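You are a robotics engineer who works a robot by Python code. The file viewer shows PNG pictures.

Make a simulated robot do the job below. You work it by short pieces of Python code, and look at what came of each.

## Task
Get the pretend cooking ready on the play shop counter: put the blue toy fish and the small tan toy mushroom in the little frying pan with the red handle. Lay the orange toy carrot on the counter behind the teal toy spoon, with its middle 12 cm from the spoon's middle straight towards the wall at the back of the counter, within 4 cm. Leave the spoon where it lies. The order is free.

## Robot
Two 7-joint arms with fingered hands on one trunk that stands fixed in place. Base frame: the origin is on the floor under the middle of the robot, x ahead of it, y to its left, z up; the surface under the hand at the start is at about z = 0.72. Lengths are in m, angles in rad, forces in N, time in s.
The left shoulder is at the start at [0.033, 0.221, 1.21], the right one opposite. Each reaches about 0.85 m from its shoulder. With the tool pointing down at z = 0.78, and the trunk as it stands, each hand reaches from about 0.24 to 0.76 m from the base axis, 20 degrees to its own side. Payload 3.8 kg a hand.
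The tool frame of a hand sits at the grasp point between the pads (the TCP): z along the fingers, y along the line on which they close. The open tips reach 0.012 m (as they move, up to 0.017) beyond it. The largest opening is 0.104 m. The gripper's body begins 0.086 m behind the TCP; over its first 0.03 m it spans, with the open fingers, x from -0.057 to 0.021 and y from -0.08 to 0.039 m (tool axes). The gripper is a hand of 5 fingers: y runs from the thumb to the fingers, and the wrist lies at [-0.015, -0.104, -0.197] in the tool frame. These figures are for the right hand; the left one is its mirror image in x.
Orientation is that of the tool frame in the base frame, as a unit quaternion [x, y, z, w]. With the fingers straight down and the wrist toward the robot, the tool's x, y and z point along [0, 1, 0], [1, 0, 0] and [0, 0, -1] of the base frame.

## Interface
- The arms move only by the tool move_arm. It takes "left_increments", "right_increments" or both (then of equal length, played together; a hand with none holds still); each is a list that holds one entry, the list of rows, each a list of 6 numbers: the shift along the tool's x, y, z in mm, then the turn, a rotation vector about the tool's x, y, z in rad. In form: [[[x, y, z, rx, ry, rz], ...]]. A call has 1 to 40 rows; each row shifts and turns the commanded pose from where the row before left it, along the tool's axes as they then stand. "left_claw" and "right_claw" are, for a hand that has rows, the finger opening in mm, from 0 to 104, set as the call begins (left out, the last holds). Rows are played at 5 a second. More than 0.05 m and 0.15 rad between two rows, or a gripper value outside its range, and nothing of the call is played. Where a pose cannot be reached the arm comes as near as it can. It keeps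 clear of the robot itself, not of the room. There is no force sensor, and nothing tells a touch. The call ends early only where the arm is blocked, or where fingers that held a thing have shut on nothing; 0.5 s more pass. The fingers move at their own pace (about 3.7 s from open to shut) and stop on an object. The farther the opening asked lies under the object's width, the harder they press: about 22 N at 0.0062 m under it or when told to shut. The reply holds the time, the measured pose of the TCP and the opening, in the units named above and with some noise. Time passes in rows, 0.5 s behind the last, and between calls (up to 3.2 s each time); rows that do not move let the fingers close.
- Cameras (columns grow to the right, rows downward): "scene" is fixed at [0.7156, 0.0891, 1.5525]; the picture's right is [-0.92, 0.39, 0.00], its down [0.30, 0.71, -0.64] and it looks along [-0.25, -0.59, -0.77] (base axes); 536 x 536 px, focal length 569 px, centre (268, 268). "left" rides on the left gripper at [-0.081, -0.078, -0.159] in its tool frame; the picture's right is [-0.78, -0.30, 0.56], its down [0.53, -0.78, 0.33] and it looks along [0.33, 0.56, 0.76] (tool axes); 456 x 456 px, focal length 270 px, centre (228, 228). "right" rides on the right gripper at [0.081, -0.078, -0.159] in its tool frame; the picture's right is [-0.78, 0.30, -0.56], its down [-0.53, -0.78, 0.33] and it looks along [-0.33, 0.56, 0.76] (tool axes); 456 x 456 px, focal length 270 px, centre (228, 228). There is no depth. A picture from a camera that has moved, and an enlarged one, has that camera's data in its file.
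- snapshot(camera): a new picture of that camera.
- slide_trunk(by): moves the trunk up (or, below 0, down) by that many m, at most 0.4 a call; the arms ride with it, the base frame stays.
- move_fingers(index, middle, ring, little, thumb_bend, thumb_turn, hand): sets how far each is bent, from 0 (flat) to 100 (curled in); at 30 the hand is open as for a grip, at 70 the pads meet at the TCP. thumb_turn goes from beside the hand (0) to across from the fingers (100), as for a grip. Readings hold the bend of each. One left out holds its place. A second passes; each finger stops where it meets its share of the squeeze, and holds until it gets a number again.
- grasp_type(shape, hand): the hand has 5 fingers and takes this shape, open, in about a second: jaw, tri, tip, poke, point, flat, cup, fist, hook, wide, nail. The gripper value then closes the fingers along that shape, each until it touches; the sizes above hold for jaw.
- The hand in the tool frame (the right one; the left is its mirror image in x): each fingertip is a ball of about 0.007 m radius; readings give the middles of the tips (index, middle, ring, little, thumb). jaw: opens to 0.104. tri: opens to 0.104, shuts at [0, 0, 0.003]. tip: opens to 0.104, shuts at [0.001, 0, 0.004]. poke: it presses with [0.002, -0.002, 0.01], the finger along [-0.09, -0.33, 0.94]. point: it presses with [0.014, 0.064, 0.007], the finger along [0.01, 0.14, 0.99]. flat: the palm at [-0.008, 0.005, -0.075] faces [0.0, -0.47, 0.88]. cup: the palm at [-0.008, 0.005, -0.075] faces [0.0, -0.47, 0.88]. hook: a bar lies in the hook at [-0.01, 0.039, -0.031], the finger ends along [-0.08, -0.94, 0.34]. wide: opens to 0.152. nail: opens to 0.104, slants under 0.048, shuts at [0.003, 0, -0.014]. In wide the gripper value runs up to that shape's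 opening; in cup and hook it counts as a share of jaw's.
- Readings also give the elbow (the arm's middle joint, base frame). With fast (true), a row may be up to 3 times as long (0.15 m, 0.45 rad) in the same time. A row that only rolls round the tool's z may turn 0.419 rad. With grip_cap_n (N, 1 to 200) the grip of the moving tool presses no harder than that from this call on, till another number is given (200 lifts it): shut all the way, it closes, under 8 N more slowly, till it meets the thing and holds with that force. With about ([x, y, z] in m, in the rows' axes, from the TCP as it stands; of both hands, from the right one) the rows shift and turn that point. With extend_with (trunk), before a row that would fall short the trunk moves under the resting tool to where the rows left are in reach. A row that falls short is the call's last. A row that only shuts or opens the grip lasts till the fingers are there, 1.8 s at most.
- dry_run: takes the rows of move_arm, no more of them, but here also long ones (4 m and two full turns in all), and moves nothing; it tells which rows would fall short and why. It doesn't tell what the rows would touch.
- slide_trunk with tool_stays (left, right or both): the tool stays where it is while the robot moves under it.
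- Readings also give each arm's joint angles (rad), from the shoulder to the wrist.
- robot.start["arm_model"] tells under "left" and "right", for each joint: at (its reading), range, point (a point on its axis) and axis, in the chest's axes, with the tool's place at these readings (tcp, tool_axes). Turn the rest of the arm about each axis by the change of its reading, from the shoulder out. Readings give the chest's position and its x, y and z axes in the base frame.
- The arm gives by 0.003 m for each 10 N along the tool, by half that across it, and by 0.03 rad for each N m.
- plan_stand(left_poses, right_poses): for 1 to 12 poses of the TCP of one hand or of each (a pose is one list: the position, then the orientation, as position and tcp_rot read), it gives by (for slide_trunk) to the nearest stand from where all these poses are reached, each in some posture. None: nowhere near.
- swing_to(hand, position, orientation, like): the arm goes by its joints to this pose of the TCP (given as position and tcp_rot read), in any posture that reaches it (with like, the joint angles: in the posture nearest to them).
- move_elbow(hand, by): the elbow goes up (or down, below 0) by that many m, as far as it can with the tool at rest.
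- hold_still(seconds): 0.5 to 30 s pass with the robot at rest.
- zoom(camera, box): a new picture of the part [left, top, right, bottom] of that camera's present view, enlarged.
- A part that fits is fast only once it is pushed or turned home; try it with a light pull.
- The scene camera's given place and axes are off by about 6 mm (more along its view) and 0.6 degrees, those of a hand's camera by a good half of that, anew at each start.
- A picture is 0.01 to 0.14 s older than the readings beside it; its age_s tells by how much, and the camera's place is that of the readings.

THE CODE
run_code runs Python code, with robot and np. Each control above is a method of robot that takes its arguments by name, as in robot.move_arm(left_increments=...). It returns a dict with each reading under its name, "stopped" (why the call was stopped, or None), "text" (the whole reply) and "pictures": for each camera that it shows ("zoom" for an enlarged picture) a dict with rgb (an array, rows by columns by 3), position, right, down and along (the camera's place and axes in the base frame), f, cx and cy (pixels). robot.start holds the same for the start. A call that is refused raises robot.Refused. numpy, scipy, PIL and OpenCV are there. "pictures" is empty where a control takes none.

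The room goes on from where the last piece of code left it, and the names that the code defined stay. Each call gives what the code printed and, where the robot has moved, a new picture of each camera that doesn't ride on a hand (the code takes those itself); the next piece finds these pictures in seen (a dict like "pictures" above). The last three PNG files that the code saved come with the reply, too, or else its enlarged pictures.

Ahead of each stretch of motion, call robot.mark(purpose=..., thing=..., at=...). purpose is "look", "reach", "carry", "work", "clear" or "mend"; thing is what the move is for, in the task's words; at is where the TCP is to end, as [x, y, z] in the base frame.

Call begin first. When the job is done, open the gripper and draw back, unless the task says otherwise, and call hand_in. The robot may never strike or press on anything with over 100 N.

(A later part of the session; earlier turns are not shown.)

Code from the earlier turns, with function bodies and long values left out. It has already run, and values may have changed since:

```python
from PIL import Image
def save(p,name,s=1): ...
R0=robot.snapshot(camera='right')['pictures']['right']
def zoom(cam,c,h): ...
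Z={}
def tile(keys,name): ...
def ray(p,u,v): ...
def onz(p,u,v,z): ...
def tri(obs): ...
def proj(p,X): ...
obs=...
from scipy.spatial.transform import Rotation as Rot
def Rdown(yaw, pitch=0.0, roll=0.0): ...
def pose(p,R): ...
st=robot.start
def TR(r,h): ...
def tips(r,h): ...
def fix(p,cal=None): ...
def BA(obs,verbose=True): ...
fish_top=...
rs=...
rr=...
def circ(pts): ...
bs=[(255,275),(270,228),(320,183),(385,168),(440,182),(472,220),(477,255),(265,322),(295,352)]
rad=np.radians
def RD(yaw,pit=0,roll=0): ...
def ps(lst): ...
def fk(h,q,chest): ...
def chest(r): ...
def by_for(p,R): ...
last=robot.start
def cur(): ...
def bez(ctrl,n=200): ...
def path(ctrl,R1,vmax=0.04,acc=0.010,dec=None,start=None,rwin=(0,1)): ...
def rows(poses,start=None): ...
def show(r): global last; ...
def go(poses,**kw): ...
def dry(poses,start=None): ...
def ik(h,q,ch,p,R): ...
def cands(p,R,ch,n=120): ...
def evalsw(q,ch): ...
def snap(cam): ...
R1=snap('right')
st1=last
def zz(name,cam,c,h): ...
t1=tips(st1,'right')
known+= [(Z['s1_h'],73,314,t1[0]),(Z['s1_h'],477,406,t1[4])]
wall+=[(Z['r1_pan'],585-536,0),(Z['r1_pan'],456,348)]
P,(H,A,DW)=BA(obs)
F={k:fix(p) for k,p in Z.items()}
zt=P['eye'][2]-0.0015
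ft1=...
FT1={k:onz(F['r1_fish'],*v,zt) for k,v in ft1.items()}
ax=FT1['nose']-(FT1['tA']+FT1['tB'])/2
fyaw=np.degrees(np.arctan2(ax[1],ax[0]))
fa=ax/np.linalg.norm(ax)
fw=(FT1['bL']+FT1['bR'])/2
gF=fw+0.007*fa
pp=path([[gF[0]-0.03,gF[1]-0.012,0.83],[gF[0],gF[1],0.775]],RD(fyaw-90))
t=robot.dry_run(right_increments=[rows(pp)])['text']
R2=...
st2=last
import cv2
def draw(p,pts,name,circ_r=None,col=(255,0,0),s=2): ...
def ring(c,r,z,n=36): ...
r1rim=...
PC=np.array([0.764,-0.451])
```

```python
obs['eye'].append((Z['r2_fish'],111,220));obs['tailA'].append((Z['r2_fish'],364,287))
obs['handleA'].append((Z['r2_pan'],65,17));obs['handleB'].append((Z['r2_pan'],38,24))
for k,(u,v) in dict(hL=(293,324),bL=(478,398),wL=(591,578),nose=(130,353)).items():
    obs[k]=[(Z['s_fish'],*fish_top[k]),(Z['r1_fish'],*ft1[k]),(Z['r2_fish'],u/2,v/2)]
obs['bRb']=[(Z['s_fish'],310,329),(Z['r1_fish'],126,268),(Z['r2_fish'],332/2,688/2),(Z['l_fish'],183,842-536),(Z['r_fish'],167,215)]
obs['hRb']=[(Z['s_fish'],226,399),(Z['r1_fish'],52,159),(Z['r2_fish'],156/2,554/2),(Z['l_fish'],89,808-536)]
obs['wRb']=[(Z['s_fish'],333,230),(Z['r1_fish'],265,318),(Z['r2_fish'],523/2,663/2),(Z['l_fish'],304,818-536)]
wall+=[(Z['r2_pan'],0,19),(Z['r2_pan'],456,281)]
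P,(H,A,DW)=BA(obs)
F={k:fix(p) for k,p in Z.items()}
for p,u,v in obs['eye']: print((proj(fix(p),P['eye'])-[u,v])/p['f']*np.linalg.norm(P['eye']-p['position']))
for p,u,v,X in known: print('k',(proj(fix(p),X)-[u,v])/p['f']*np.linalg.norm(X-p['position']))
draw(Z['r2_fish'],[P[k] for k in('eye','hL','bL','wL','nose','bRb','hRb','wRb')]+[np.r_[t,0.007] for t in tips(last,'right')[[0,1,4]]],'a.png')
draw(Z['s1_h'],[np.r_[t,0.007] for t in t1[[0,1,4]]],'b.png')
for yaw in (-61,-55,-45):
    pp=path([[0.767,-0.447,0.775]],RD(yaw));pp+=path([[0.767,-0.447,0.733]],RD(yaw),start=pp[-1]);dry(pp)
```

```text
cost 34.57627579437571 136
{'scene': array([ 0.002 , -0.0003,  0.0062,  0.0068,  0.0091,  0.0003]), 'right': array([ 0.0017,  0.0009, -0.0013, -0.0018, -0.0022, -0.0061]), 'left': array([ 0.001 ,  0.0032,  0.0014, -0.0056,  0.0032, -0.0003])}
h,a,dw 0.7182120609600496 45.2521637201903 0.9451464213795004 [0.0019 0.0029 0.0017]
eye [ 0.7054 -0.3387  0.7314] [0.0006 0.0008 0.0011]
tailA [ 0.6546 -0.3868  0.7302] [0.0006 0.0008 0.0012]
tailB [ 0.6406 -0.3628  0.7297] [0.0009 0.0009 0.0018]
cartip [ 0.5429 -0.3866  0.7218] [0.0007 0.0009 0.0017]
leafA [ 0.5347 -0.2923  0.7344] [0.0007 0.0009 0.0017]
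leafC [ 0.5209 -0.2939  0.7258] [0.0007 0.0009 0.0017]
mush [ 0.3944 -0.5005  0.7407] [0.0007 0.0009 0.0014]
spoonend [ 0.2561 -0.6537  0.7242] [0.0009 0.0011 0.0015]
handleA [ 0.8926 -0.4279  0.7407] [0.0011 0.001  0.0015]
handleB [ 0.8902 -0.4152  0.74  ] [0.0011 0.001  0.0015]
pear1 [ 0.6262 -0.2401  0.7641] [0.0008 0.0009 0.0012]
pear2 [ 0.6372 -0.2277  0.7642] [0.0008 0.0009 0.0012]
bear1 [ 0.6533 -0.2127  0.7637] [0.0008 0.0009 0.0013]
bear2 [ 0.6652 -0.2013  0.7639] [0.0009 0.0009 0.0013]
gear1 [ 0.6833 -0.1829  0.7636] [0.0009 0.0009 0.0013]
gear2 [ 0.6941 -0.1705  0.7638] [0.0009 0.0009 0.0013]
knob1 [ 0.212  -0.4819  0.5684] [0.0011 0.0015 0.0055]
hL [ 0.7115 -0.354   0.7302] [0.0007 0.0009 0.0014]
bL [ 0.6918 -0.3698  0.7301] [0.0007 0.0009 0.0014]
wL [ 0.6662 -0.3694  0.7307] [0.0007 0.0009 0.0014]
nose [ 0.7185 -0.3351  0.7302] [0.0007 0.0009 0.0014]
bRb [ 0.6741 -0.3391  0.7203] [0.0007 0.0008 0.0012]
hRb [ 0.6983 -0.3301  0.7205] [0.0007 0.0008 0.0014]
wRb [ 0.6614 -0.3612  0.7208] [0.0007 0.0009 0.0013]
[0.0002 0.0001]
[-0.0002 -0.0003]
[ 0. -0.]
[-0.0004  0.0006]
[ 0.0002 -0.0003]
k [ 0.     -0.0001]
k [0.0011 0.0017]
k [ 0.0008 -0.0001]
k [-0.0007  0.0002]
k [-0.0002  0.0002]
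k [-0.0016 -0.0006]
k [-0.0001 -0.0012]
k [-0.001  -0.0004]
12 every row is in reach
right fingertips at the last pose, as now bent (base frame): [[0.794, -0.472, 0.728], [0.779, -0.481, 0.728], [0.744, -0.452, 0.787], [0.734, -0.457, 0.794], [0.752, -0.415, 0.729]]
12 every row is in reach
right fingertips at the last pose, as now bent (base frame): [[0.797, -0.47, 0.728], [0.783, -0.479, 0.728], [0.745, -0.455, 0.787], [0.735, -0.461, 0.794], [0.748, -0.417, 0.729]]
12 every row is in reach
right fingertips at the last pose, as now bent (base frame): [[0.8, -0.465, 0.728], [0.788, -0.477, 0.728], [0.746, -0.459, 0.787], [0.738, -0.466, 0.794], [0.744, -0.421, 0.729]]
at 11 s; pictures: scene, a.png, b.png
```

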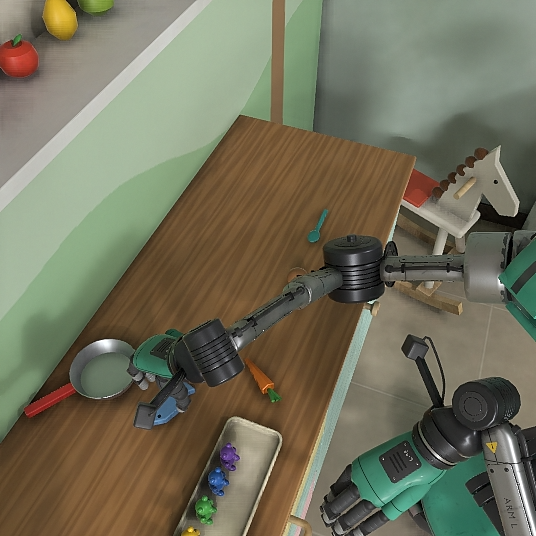

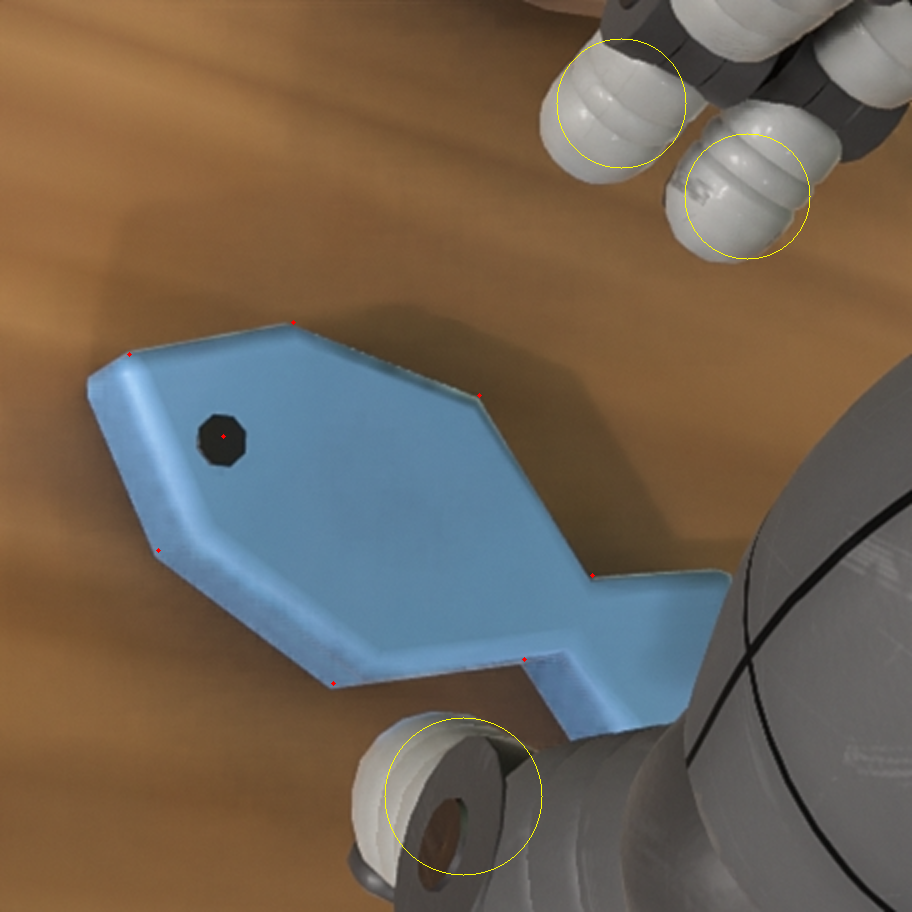

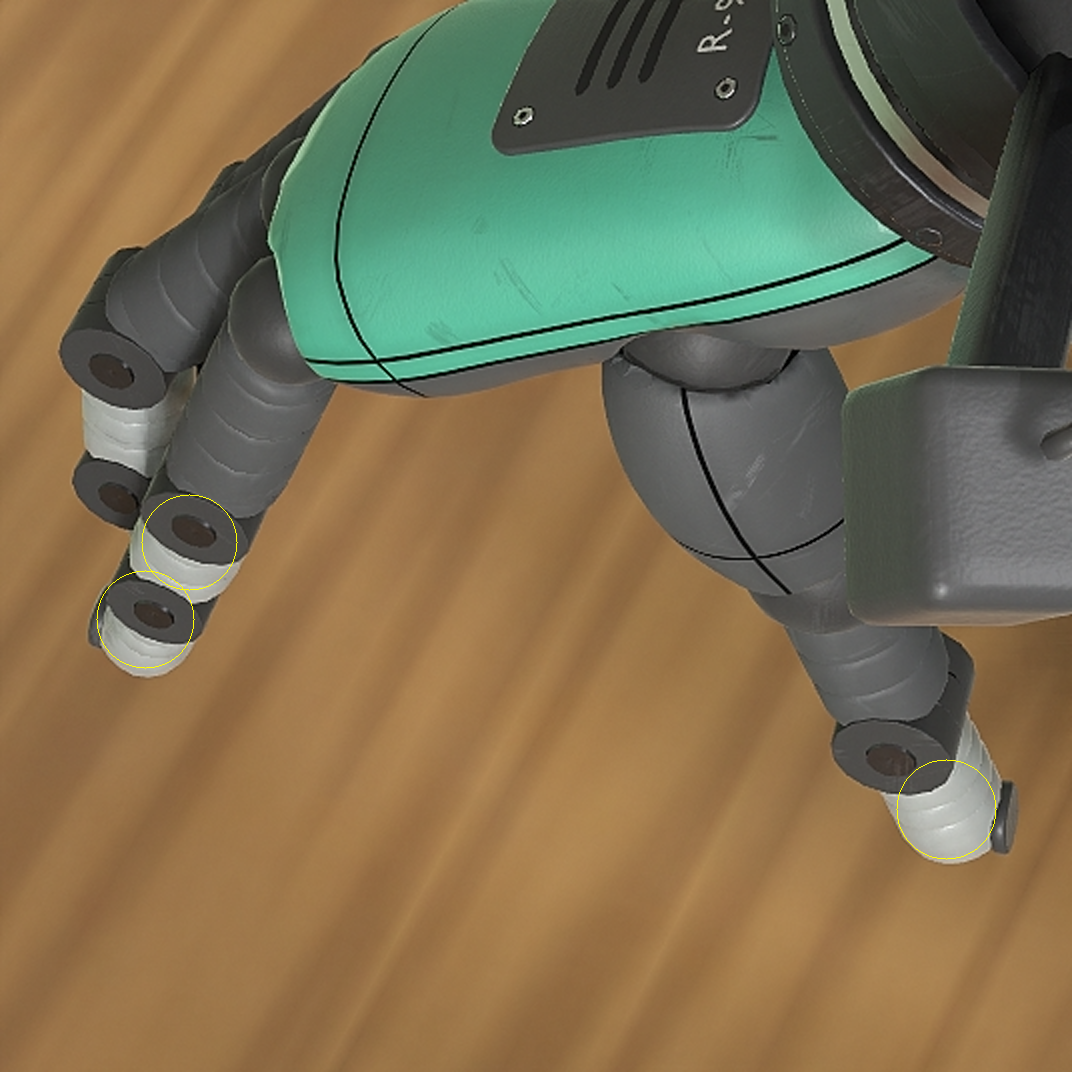

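```python
H=0.7193
fw=(P['bL']+P['bRb'])/2;fh=(P['hL']+P['hRb'])/2
gF=fw+0.011*fa;print(fw,fh,gF)
go(path([[gF[0],gF[1],0.75],[gF[0],gF[1],0.7322]],RD(-61),vmax=0.02,acc=0.008,dec=0.003))
def grip(w,n=1,**kw):
    r=robot.move_arm(right_increments=[[[0,0,0,0,0,0]]*n],right_claw=w,**kw);show(r);return r
zz('t','right',(215,260),70);save(Z['t'],'a.png',2)
if last['stopped'] is None:
    grip(0,grip_cap_n=10)
zz('r3','right',(215,260),70);save(Z['r3'],'b.png',2)
```

```text
[ 0.6829 -0.3545  0.7252] [ 0.7049 -0.342   0.7253] [ 0.6926 -0.3492  0.7252]
stopped None t 12.8 p [ 0.6948 -0.3493  0.7326] yaw -61.0 z [-0.0019 -0.0005 -1.    ] w 0.0558
 tips [[0.0093, 0.0358, 0.0038], [-0.0081, 0.0356, 0.0039], [-0.0245, -0.0064, -0.0548], [-0.0355, -0.008, -0.0611], [-0.0001, -0.0363, 0.0027]] bend [48.0, 48.0, 95.0, 96.0, 49.0, 100.0]
 q [1.436, 0.71, -0.771, 1.477, 0.417, -1.84, 1.37] elbow [0.3357, -0.3975, 0.8347] chest [0.0976, 0.0003, 0.9587] left [0.4883, -0.0964, 0.7979]
stopped None t 14.9 p [ 0.6915 -0.3476  0.7331] yaw -60.9 z [-0.0024  0.0014 -1.    ] w 0.0258
 tips [[0.0086, 0.017, 0.0042], [-0.0087, 0.0203, 0.0034], [-0.0252, -0.0067, -0.0594], [-0.0361, -0.0078, -0.0655], [0.0002, -0.0241, 0.0022]] bend [62.0, 60.0, 98.0, 99.0, 58.0, 100.0]
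 q [1.436, 0.712, -0.77, 1.478, 0.419, -1.84, 1.37] elbow [0.3357, -0.3975, 0.8347] chest [0.0975, 0.0004, 0.9587] left [0.4882, -0.0963, 0.7979]
at 15 s; pictures: scene, a.png, b.png
```

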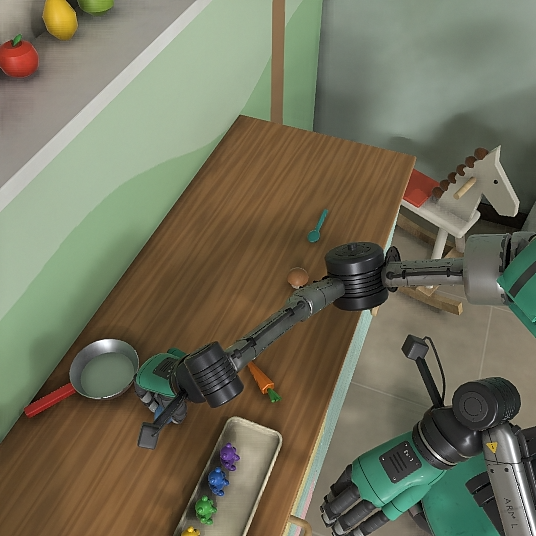

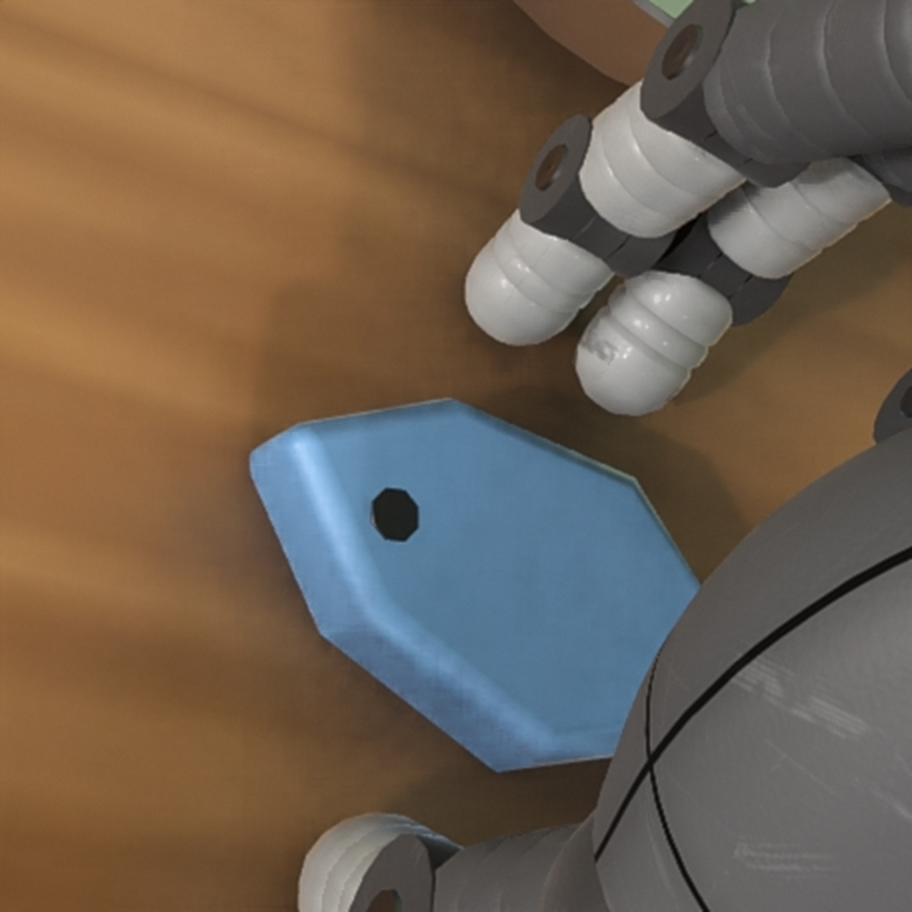

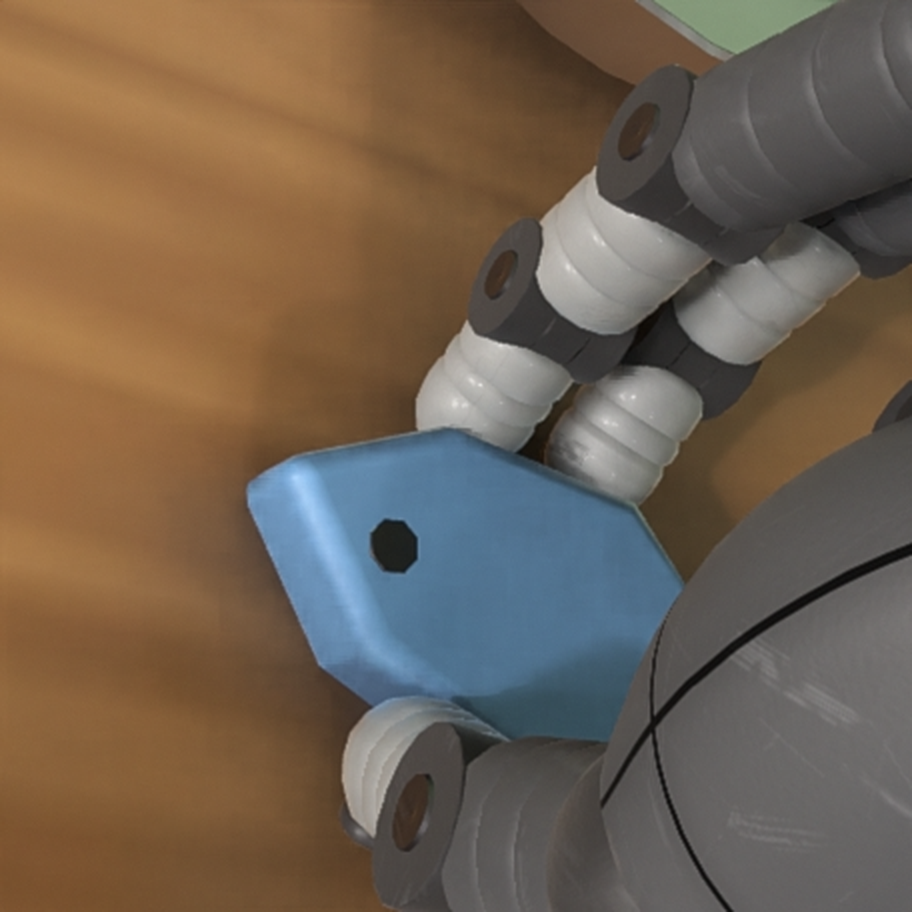

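```python
def camR(p): return np.stack([p['right'],p['down'],p['along']],1)
p_,R_=TR(st,'right');CO=R_.T@(R0['position']-p_);CR=R_.T@camR(R0);print(CO)
p_,R_=TR(st1,'right');print(R_.T@(R1['position']-p_))
def tcp_from(p):
    R=Rot.from_matrix(camR(p)@CR.T).as_matrix();return np.array(p['position'])-R@CO,R
for k in ('r2_fish','t','r3'): print(k,tcp_from(Z[k])[0],tcp_from(Z[k])[1][:,2])
r=robot.snapshot(camera='right');print(r['text'])
```

```text
[ 0.0805 -0.0772 -0.1587]
[ 0.0811 -0.0771 -0.158 ]
r2_fish [ 0.6892 -0.3497  0.7745] [-0.005   0.0008 -1.    ]
t [ 0.695  -0.346   0.7324] [-0.0027 -0.001  -1.    ]
r3 [ 0.6945 -0.3462  0.7326] [-0.0029 -0.0003 -1.    ]
taken
at 15 s; pictures: none, as the robot has not moved
```

```python
st3=last
for s_,pic in ((st1,R1),(st2,R2),(st3,Z['r3'])):
    print(fk('right',s_['right_joint angles'],chest(s_))[0],s_['right_position'],tcp_from(pic)[0])
# pan relative to the hand camera of the last two stops
r2rim=[(326,520),(336,452),(372,400),(425,369),(490,359),(560,368),(630,400),(700,462),(760,545),(797,620),(812,690),(334,590),(355,650),(420,750),(505,828),(560,860)]
for z in (0.741,0.743,0.745): print(z,circ([onz(F['s_pan'],u,v,z) for u,v in rs])[0],circ([onz(F['r_pan'],u-536,v,z) for u,v in rr])[0],circ([onz(F['r1_pan'],u-536,v,z) for u,v in r1rim])[0],circ([onz(F['r2_pan'],u/2,v/2,z) for u,v in r2rim]))
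print('eye before/after',onz(fix(Z['t']),395/2,515/2,P['eye'][2]),onz(fix(Z['r3']),394/2,545/2,P['eye'][2]),P['eye'])
print(tri([(fix(Z['t']),395/2,515/2),(F['r2_fish'],111,220),(F['r1_fish'],99.5,100.5)]))
for k,(u,v) in dict(hL=(456,428),bL=(636,505),nose=(297,456)).items(): print(k,onz(fix(Z['r3']),u/2,v/2,0.7302),P[k])
ft_=np.array([fa[1],-fa[0],0])
fw1=(FT1['bL']+FT1['bR'])/2
FO=np.array([[(v-fw1)@fa,(v-fw1)@ft_] for v in FT1.values()]);print(FO)
print(robot.dry_run(right_increments=[[[0,0,0,0,0,0]]])['text'])
```

```text
[ 0.5301 -0.4151  0.8831] [0.5398, -0.4144, 0.877] [ 0.5403 -0.414   0.8763]
[ 0.6808 -0.351   0.7828] [0.688, -0.3523, 0.7747] [ 0.6892 -0.3497  0.7745]
[ 0.6847 -0.3482  0.7405] [0.6915, -0.3476, 0.7331] [ 0.6945 -0.3462  0.7326]
0.741 [ 0.7634 -0.45    0.0553] [ 0.7642 -0.4496  0.0554] [ 0.7641 -0.4504  0.0554] (array([ 0.7638, -0.4516,  0.0557]), np.float64(0.0011773022218543386))
0.743 [ 0.7633 -0.4487  0.0552] [ 0.7618 -0.4494  0.0551] [ 0.7625 -0.4494  0.055 ] (array([ 0.7634, -0.4494,  0.0552]), np.float64(0.0011651518702859576))
0.745 [ 0.7631 -0.4474  0.055 ] [ 0.7593 -0.4492  0.0548] [ 0.761  -0.4484  0.0546] (array([ 0.763 , -0.4473,  0.0546]), np.float64(0.001153001519025601))
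eye before/after [ 0.7064 -0.3388  0.7314] [ 0.7034 -0.337   0.7314] [ 0.7054 -0.3387  0.7314]
(array([ 0.7059, -0.3388,  0.7311]), array([0.0005, 0.0008, 0.0003]))
hL [ 0.7095 -0.3526  0.7302] [ 0.7115 -0.354   0.7302]
bL [ 0.6895 -0.3687  0.7302] [ 0.6918 -0.3698  0.7301]
nose [ 0.7169 -0.3335  0.7302] [ 0.7185 -0.3351  0.7302]
[[ 0.0406  0.    ]
 [ 0.0255  0.0138]
 [ 0.0005  0.0181]
 [-0.0214  0.0054]
 [-0.0403  0.0151]
 [-0.0416 -0.015 ]
 [-0.0223 -0.0046]
 [-0.0005 -0.0181]
 [ 0.0247 -0.0137]]
every row is in reach
right fingertips at the last pose, as now bent (base frame): [[0.711, -0.359, 0.728], [0.696, -0.37, 0.728], [0.669, -0.355, 0.792], [0.659, -0.359, 0.797], [0.683, -0.327, 0.729]]
at 15 s; pictures: scene
```

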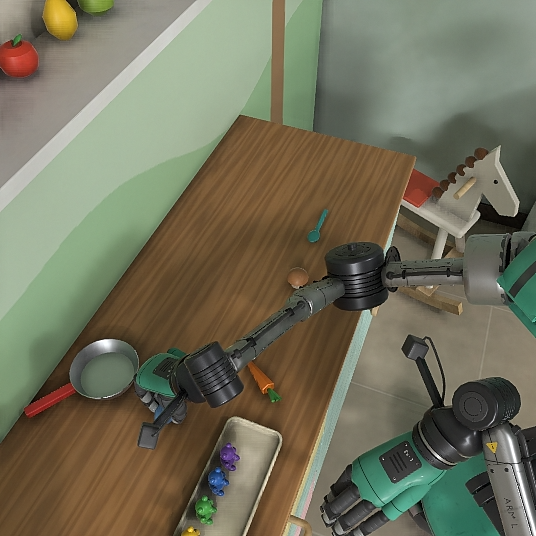

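```python
CMD=(np.array([0.6945,-0.3478,0.7320]),RD(-61))
def cur(): return CMD
def go(poses,**kw):
    global CMD
    r=robot.move_arm(right_increments=[rows(poses)],**kw);show(r)
    CMD=poses[-1] if r['stopped'] is None else TR(r,'right')
    print(' cmd',CMD[0]);return r
PC=np.array([0.7635,-0.450])
tF=CMD[0]+[0.0831,-0.0941,0.0025]
robot.mark(purpose='carry',thing='blue toy fish',at=[float(v) for v in tF])
pp=path([CMD[0]+[0,0,0.04],CMD[0]+[0,0,0.075],tF+[0,0,0.07],tF+[0,0,0.028]],RD(-61),vmax=0.025,acc=0.005,dec=0.005)
print(np.array([p for p,_ in pp]))
go(pp)
zz('r4','right',(215,275),90);zz('s4','scene',(104,372),50)
print(tcp_from(Z['r4'])[0])
draw(Z['r4'],ring(PC,0.0553,0.742)+ring(PC,0.043,0.7205),'a.png');save(Z['s4'],'b.png',2)
```

```text
[[ 0.6945 -0.3478  0.7348]
 [ 0.6946 -0.3479  0.7426]
 [ 0.6955 -0.349   0.7553]
 [ 0.7001 -0.3542  0.7715]
 [ 0.7118 -0.3674  0.7855]
 [ 0.7276 -0.3853  0.7922]
 [ 0.7442 -0.404   0.7928]
 [ 0.7589 -0.4208  0.7886]
 [ 0.7696 -0.4329  0.7813]
 [ 0.7756 -0.4397  0.7725]
 [ 0.7775 -0.4417  0.7653]
 [ 0.7776 -0.4419  0.7625]]
stopped None t 17.8 p [ 0.7774 -0.443   0.7611] yaw -60.9 z [-0.0024  0.0014 -1.    ] w 0.0258
 tips [[0.0086, 0.017, 0.0042], [-0.0087, 0.0203, 0.0034], [-0.0246, -0.0048, -0.0651], [-0.0371, -0.0048, -0.071], [0.0006, -0.0234, 0.0026]] bend [62.0, 60.0, 100.0, 100.0, 58.0, 100.0]
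 q [1.738, 0.546, -0.799, 0.777, 0.372, -1.518, 1.065] elbow [0.3834, -0.3513, 0.8965] chest [0.0978, 0.0003, 0.9586] left [0.4884, -0.0965, 0.7978]
 cmd [ 0.7776 -0.4419  0.7625]
[ 0.7779 -0.4414  0.7621]
at 18 s; pictures: scene, a.png, b.png
```

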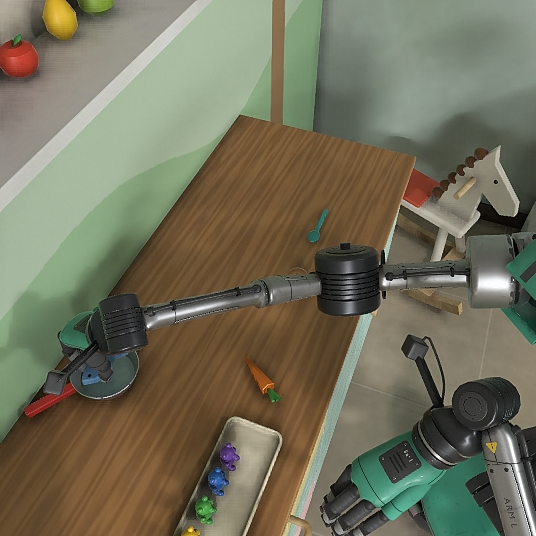

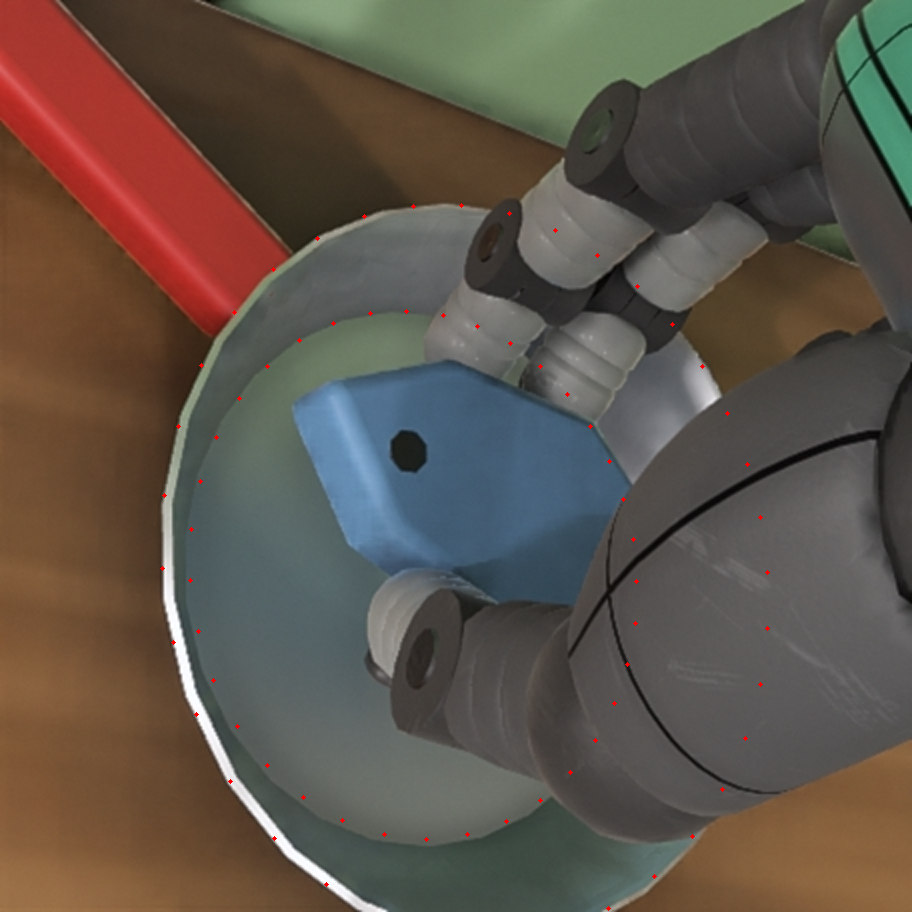

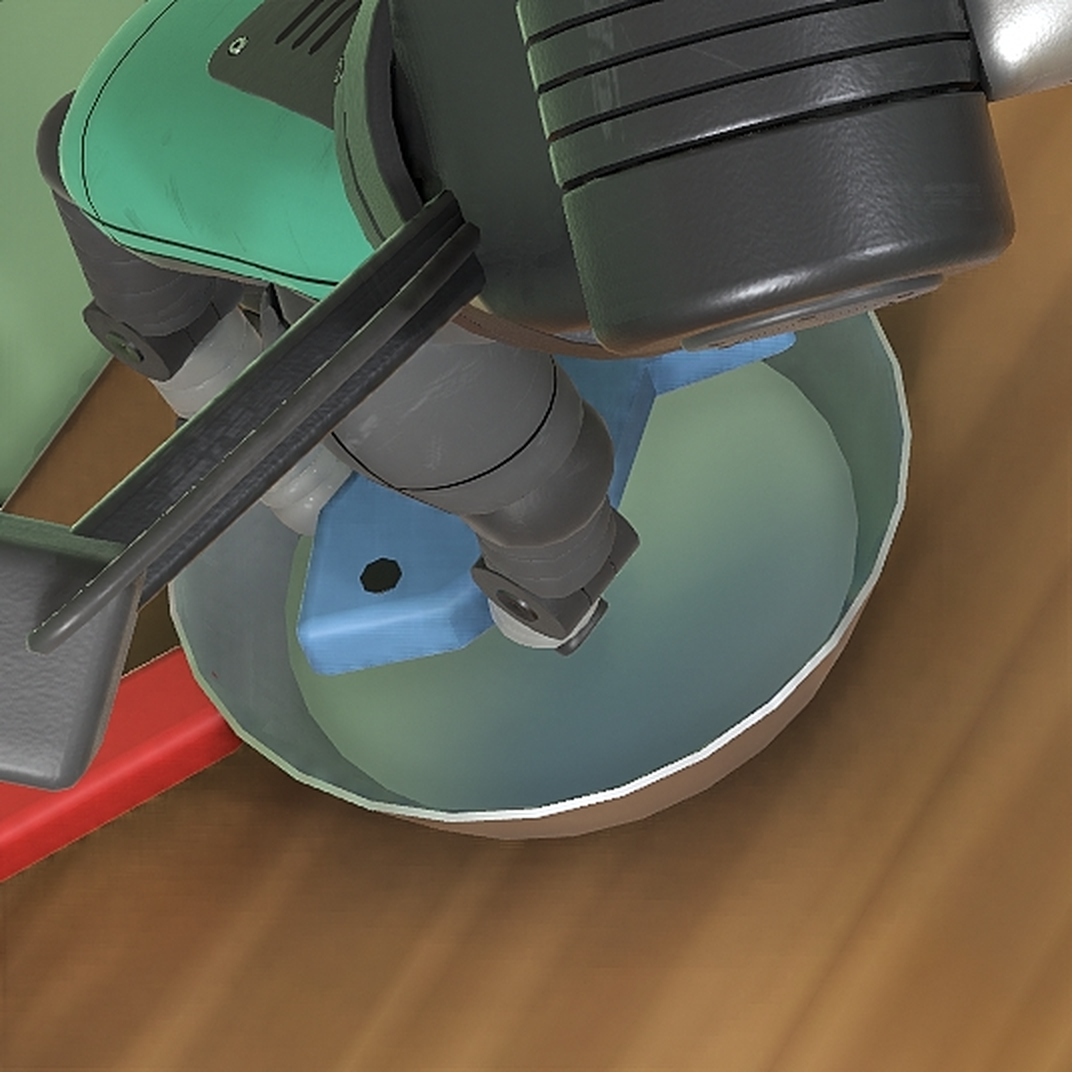

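```python
f4,s4=fix(Z['r4']),fix(Z['s4'])
e4=tri([(f4,408.5/2,451/2),(s4,381/2,575.5/2)]);n4=tri([(f4,332/2,381/2),(s4,300/2,632/2)]);h4=tri([(f4,349/2,543/2),(s4,461/2,648/2)])
print(e4,n4,h4)
d=e4[0]-P['eye'];print(d,n4[0]-P['nose'],h4[0]-P['hRb'])
print('waist pred',proj(s4,P['wRb']+d)*2,'seen (655,395)')
print('centre rel pan',(fw+d)[:2]-PC, ((fw+d)[:2]-PC)@fa[:2],((fw+d)[:2]-PC)@ft_[:2])
for k in ('nose','tailA','tailB'): print(k,np.linalg.norm((P[k]+d)[:2]-PC))
```

```text
(array([ 0.7866, -0.4316,  0.7614]), array([0.0002, 0.0002])) (array([ 0.8   , -0.4312,  0.7549]), array([0.0001, 0.0001])) (array([ 0.7796, -0.4235,  0.7486]), array([0.0001, 0.0001]))
[ 0.0813 -0.093   0.03  ] [ 0.0815 -0.0961  0.0247] [ 0.0813 -0.0933  0.0281]
waist pred [657.2448 387.3537] seen (655,395)
centre rel pan [0.0007 0.0025] 0.001844305375265611 -0.001883050928926119
nose 0.04236479784754356
tailA 0.040571453844376035
tailB 0.0419997758163493
at 18 s; pictures: none, as the robot has not moved
```

```python
tF=tF+[-0.0005,0.0003,0]
go(path([tF],RD(-61),vmax=0.012,acc=0.005,dec=0.002))
zz('t','right',(215,275),90);save(Z['t'],'a.png',2)
robot.mark(purpose='clear',thing='blue toy fish',at=[float(tF[0]),float(tF[1]),float(tF[2])])
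grip(42)
zz('r5','right',(215,275),90);draw(Z['r5'],ring(PC,0.0553,0.742)+ring(PC,0.043,0.7205),'b.png')
cb=tri([(F['s_car'],831-536,290),(F['r_car'],630-456,182),(F['r1_car'],628-456,243)]);print(cb,P['cartip'])
ca=(cb[0]-P['cartip'])*[1,1,0];print(np.linalg.norm(ca));ca/=np.linalg.norm(ca);cyaw=np.degrees(np.arctan2(ca[1],ca[0]))-90
gC=cb[0]-0.017*ca;gC[2]=0.7320;print(gC,cyaw)
pp=path([CMD[0]+[0,0,0.05],CMD[0]+[0,0,0.10],gC+[0.03,-0.015,0.10],gC+[0,0,0.04]],RD(cyaw),vmax=0.04,acc=0.006,dec=0.007,rwin=(0.1,0.97))
print(np.array([p for p,_ in pp]))
dry(pp+path([gC],RD(cyaw),start=pp[-1]))
```

```text
stopped None t 19.3 p [ 0.776  -0.4419  0.7389] yaw -60.8 z [ 0.0019  0.0005 -1.    ] w 0.0267
 tips [[0.0086, 0.017, 0.0042], [-0.0087, 0.0203, 0.0034], [-0.0246, -0.0048, -0.0651], [-0.0371, -0.0048, -0.071], [0.0007, -0.0229, 0.003]] bend [62.0, 60.0, 100.0, 100.0, 57.0, 100.0]
 q [1.695, 0.545, -0.796, 0.775, 0.365, -1.482, 1.087] elbow [0.3808, -0.3541, 0.8874] chest [0.097, 0.0007, 0.9604] left [0.4881, -0.096, 0.7977]
 cmd [ 0.7771 -0.4416  0.7345]
stopped None t 20.8 p [ 0.7772 -0.4413  0.7353] yaw -60.9 z [-0.0039 -0.001  -1.    ] w 0.046
 tips [[0.0082, 0.0313, 0.004], [-0.009, 0.0305, 0.004], [-0.0249, -0.0073, -0.0567], [-0.0372, -0.0077, -0.0625], [0.0011, -0.0277, 0.0035]] bend [51.0, 52.0, 96.0, 97.0, 53.0, 100.0]
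 q [1.689, 0.546, -0.798, 0.782, 0.365, -1.482, 1.091] elbow [0.3793, -0.3535, 0.8885] chest [0.0975, 0.0007, 0.9601] left [0.4884, -0.0959, 0.7977]
(array([ 0.5316, -0.3201,  0.7377]), array([0.0006, 0.0006, 0.0007])) [ 0.5429 -0.3866  0.7218]
0.06748256624402182
[ 0.5345 -0.3368  0.732 ] 9.611828708506735
[[ 0.7771 -0.4416  0.7379]
 [ 0.7769 -0.4415  0.7471]
 [ 0.775  -0.4407  0.7619]
 [ 0.7674 -0.4375  0.7797]
 [ 0.7538 -0.4318  0.7934]
 [ 0.7373 -0.4248  0.8027]
 [ 0.7196 -0.4172  0.8087]
 [ 0.7014 -0.4095  0.8125]
 [ 0.6829 -0.4016  0.8147]
 [ 0.6644 -0.3937  0.8155]
 [ 0.6458 -0.3857  0.815 ]
 [ 0.6273 -0.3778  0.8134]
 [ 0.609  -0.3699  0.8106]
 [ 0.5908 -0.362   0.8065]
 [ 0.5731 -0.3543  0.8007]
 [ 0.5562 -0.3468  0.7927]
 [ 0.5429 -0.3408  0.7831]
 [ 0.5363 -0.3377  0.7753]
 [ 0.5345 -0.3368  0.772 ]]
23 every row is in reach
right fingertips at the last pose, as now bent (base frame): [[0.564, -0.325, 0.728], [0.566, -0.342, 0.728], [0.532, -0.364, 0.789], [0.533, -0.376, 0.795], [0.507, -0.343, 0.729]]
at 21 s; pictures: scene, a.png, b.png
```

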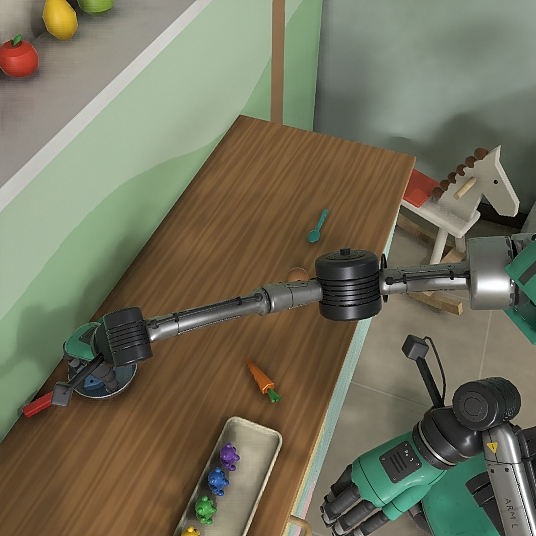

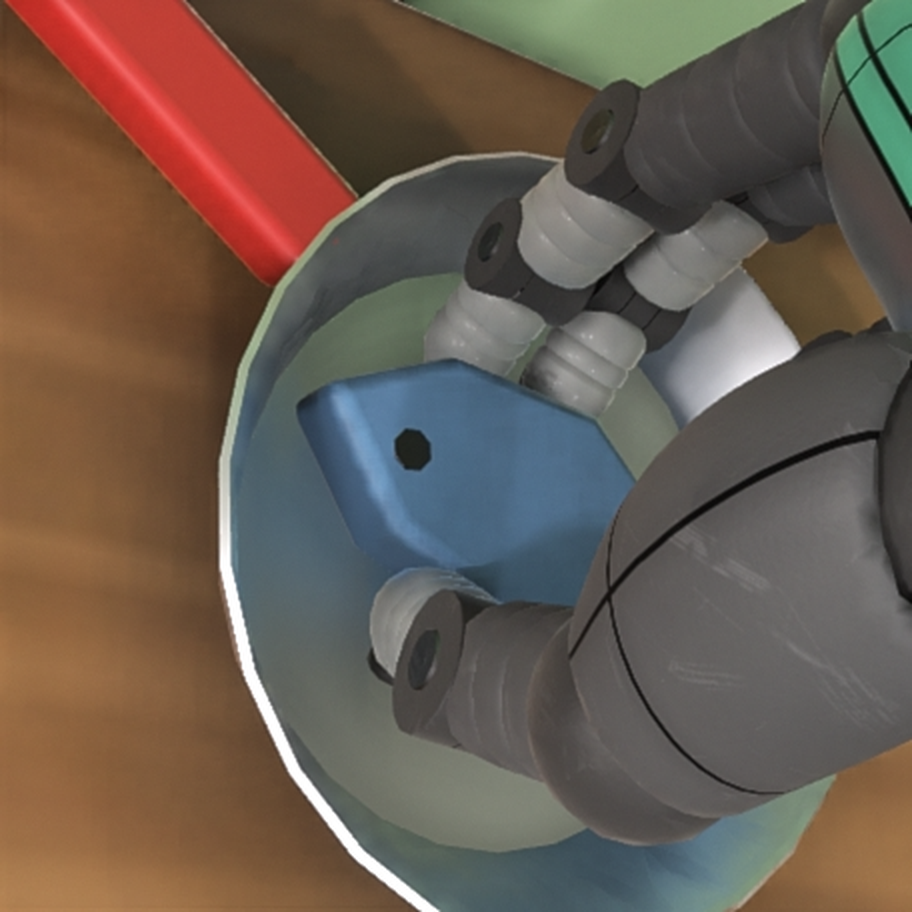

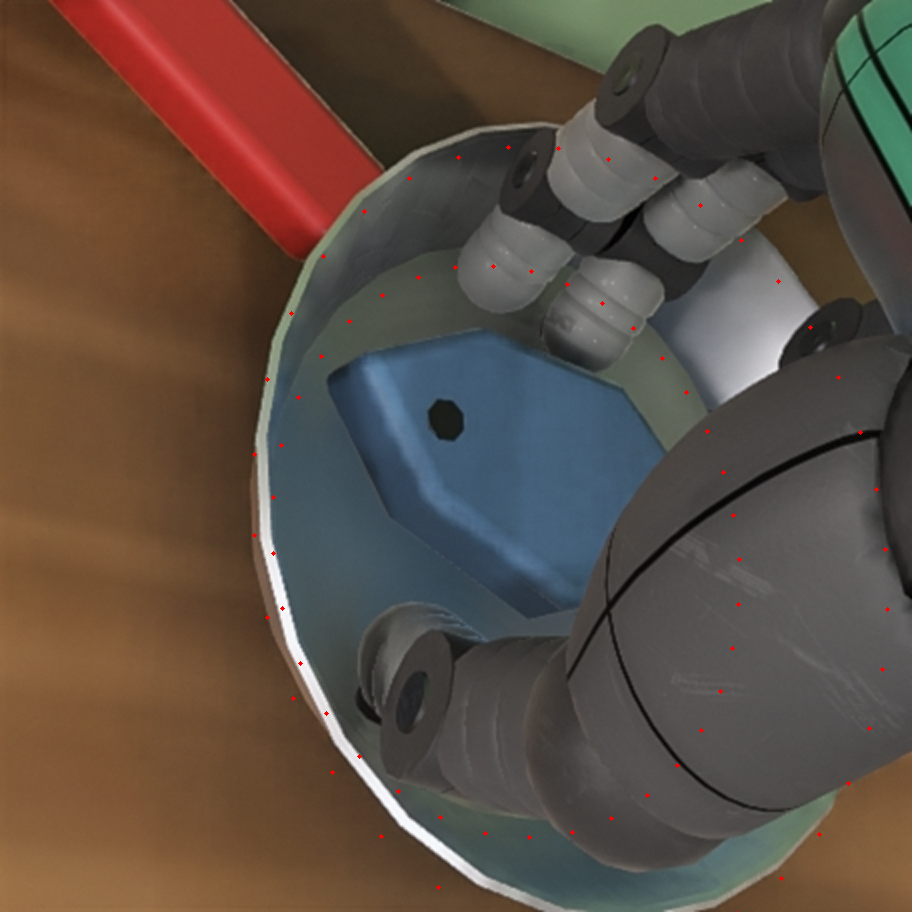

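```python
robot.mark(purpose='reach',thing='orange toy carrot',at=[float(v) for v in gC])
go(pp)
zz('s6','scene',(84,376),64);zz('r6','right',(195,290),80)
print(tcp_from(Z['r6'])[0])
draw(Z['s6'],ring(PC,0.0553,0.742)+ring(PC,0.043,0.7205)+[P['handleA'],P['handleB']],'a.png')
draw(Z['r6'],[cb[0],P['cartip'],P['leafA'],P['leafC']],'b.png')
```

```text
stopped None t 25.0 p [ 0.5346 -0.3361  0.7719] yaw 9.8 z [-0.0013 -0.0015 -1.    ] w 0.0416
 tips [[0.0086, 0.0282, 0.004], [-0.0086, 0.0279, 0.0033], [-0.0242, -0.0067, -0.0561], [-0.0371, -0.0082, -0.0627], [0.0011, -0.0277, 0.0035]] bend [54.0, 54.0, 95.0, 96.0, 54.0, 100.0]
 q [0.974, 1.744, -0.527, 2.199, 1.429, -0.911, 0.466] elbow [0.1269, -0.5146, 0.9908] chest [0.0965, -0.0006, 0.9583] left [0.4883, -0.0959, 0.797]
 cmd [ 0.5345 -0.3368  0.772 ]
[ 0.534  -0.3367  0.7726]
at 25 s; pictures: scene, a.png, b.png
```

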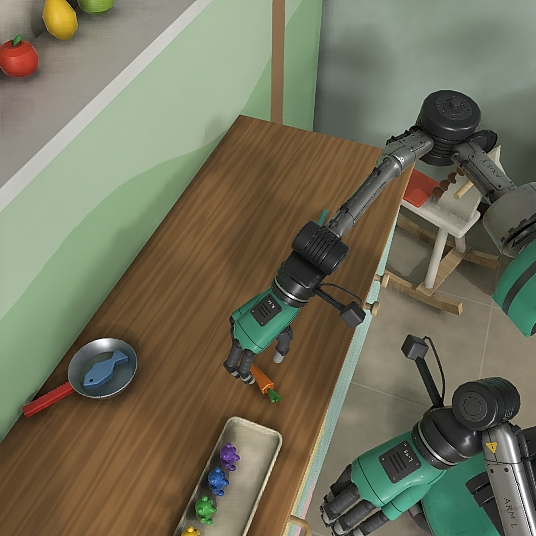

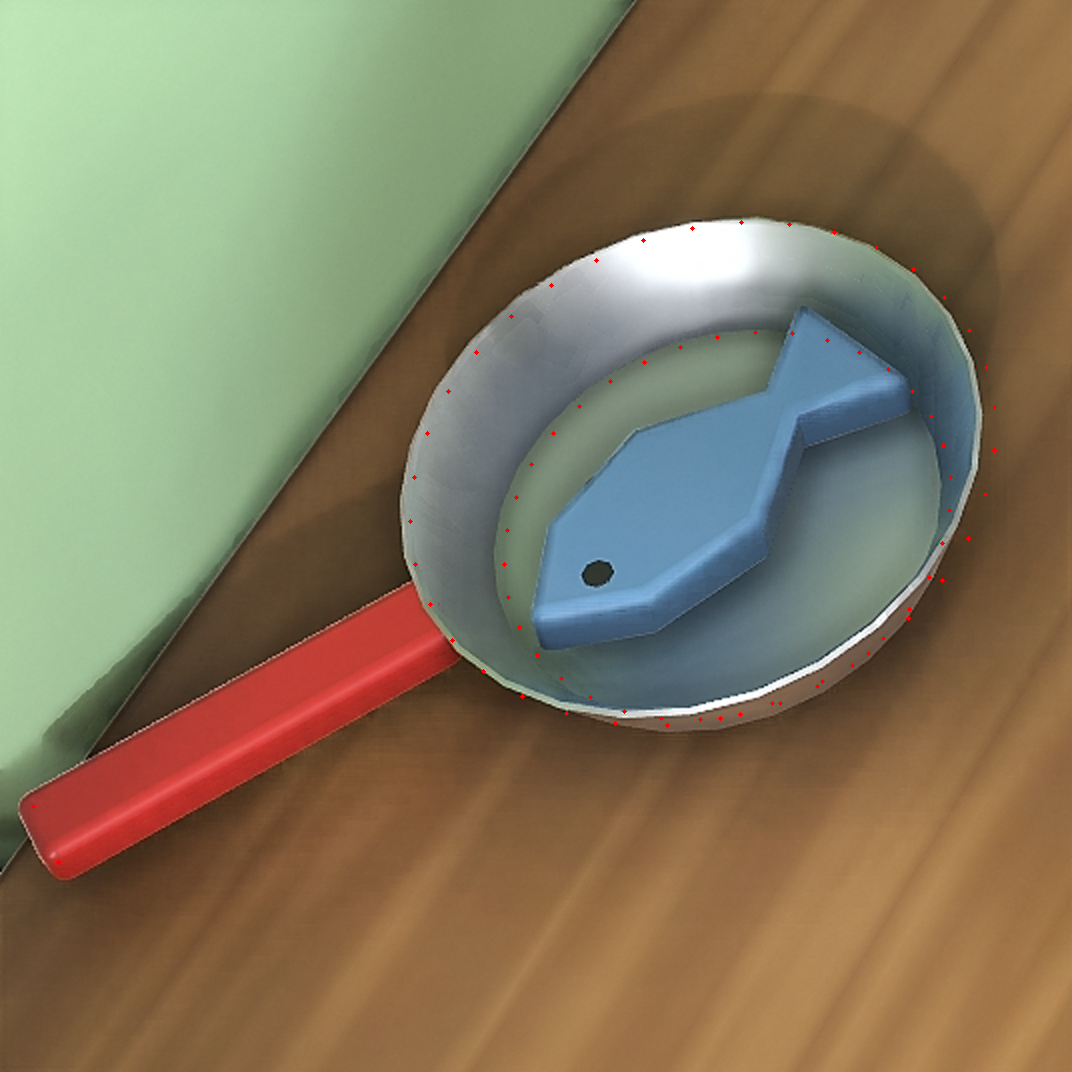

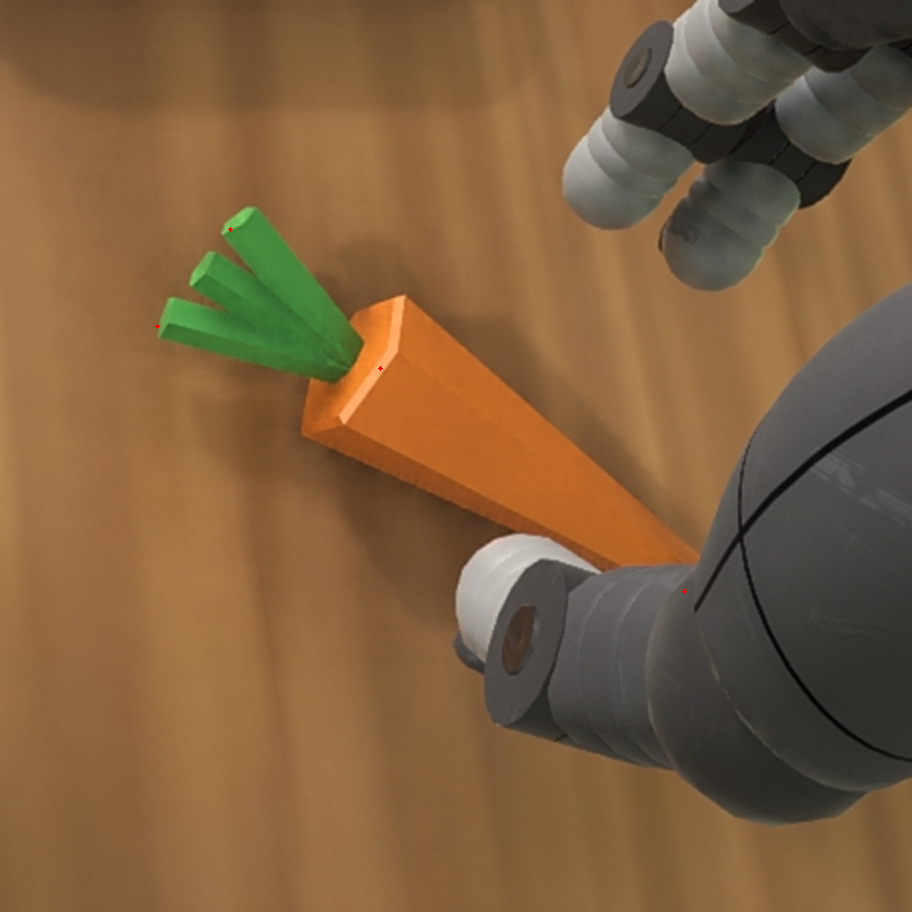

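```python
f6=fix(Z['r6'])
rid=tri([(F['s_car'],831-536,290),(F['r_car'],630-456,182),(F['r1_car'],628-456,243),(f6,396/2,355/2)]);print('ridge',rid)
cl=tri([(F['s_car'],796-536,325),(F['r_car'],640-456,158),(F['r1_car'],608-456,204),(f6,405/2,296/2)]);print('far',cl)
cr=tri([(F['s_car'],868-536,284),(F['r_car'],605-456,219),(F['r1_car'],637-456,285),(f6,342/2,422/2)]);print('near',cr)
print('near bottom',tri([(F['s_car'],870-536,312),(F['r_car'],595-456,236),(f6,302/2,434/2)]))
print('far bottom',tri([(F['s_car'],798-536,353),(F['r1_car'],599-456,213),(f6,355/2,313/2)]))
print('leafA',tri([(fix(p),u,v) for p,u,v in obs['leafA']]+[(f6,238/2,219/2)]))
sb=tri([(F['s_spoon'],775-536,873-536),(F['r1_spoon'],600-456,727-456)]);print('bowl',sb)
sbe=onz(F['r_spoon'],634-456,506-456,0.7235);SPM=(sbe+P['spoonend'])/2;nW=np.array([np.sin(rad(45)),-np.cos(rad(45)),0]);GOAL=SPM+0.12*nW;print(SPM,GOAL)
cbm=(cl[0]+cr[0])/2;ca=(cbm-P['cartip'])*[1,1,0];ca/=np.linalg.norm(ca);print(np.degrees(np.arctan2(ca[1],ca[0]))-90)
gC=cbm-0.017*ca;gC[2]=0.7330;print(gC)
for yaw in (9.6,-15,-30,-45):
    tC=np.r_[GOAL[:2]+0.002*RD(yaw)[:2,0],0.7335]
    a=path([gC],CMD[1]);b=path([gC+[0,0,0.06],gC+[0,-0.02,0.11],tC+[0.02,0.02,0.11],tC+[0,0,0.05],tC],RD(yaw),start=a[-1],vmax=0.04,acc=0.006,dec=0.004,rwin=(0.08,0.92))
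    dry(a+b)
```

```text
ridge (array([ 0.5321, -0.32  ,  0.739 ]), array([0.0004, 0.0016, 0.0003, 0.0018]))
far (array([ 0.5423, -0.3172,  0.7347]), array([0.0005, 0.0013, 0.0002, 0.0015]))
near (array([ 0.522 , -0.3206,  0.7336]), array([0.0004, 0.0015, 0.0002, 0.0017]))
near bottom (array([ 0.522 , -0.3193,  0.7228]), array([0.0004, 0.0008, 0.0011]))
far bottom (array([ 0.5418, -0.3156,  0.7236]), array([0.0003, 0.0006, 0.0003]))
leafA (array([ 0.5349, -0.2922,  0.7353]), array([0.0004, 0.0008, 0.0003, 0.0012]))
bowl (array([ 0.3154, -0.5936,  0.7263]), array([0.0004, 0.0004]))
[ 0.2912 -0.6196  0.7239] [ 0.3761 -0.7044  0.7239]
8.977158913165837
[ 0.5348 -0.3357  0.733 ]
25 every row is in reach
right fingertips at the last pose, as now bent (base frame): [[0.403, -0.691, 0.728], [0.406, -0.708, 0.728], [0.374, -0.73, 0.788], [0.375, -0.742, 0.794], [0.349, -0.709, 0.729]]
25 every row is in reach
right fingertips at the last pose, as now bent (base frame): [[0.407, -0.703, 0.728], [0.402, -0.72, 0.728], [0.364, -0.727, 0.788], [0.36, -0.738, 0.794], [0.35, -0.697, 0.729]]
25 every row is in reach
right fingertips at the last pose, as now bent (base frame): [[0.406, -0.711, 0.728], [0.398, -0.726, 0.728], [0.359, -0.723, 0.788], [0.352, -0.733, 0.794], [0.354, -0.69, 0.729]]
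25 every row is in reach
right fingertips at the last pose, as now bent (base frame): [[0.404, -0.718, 0.728], [0.392, -0.731, 0.728], [0.356, -0.717, 0.788], [0.347, -0.725, 0.794], [0.358, -0.685, 0.729]]
at 25 s; pictures: scene
```

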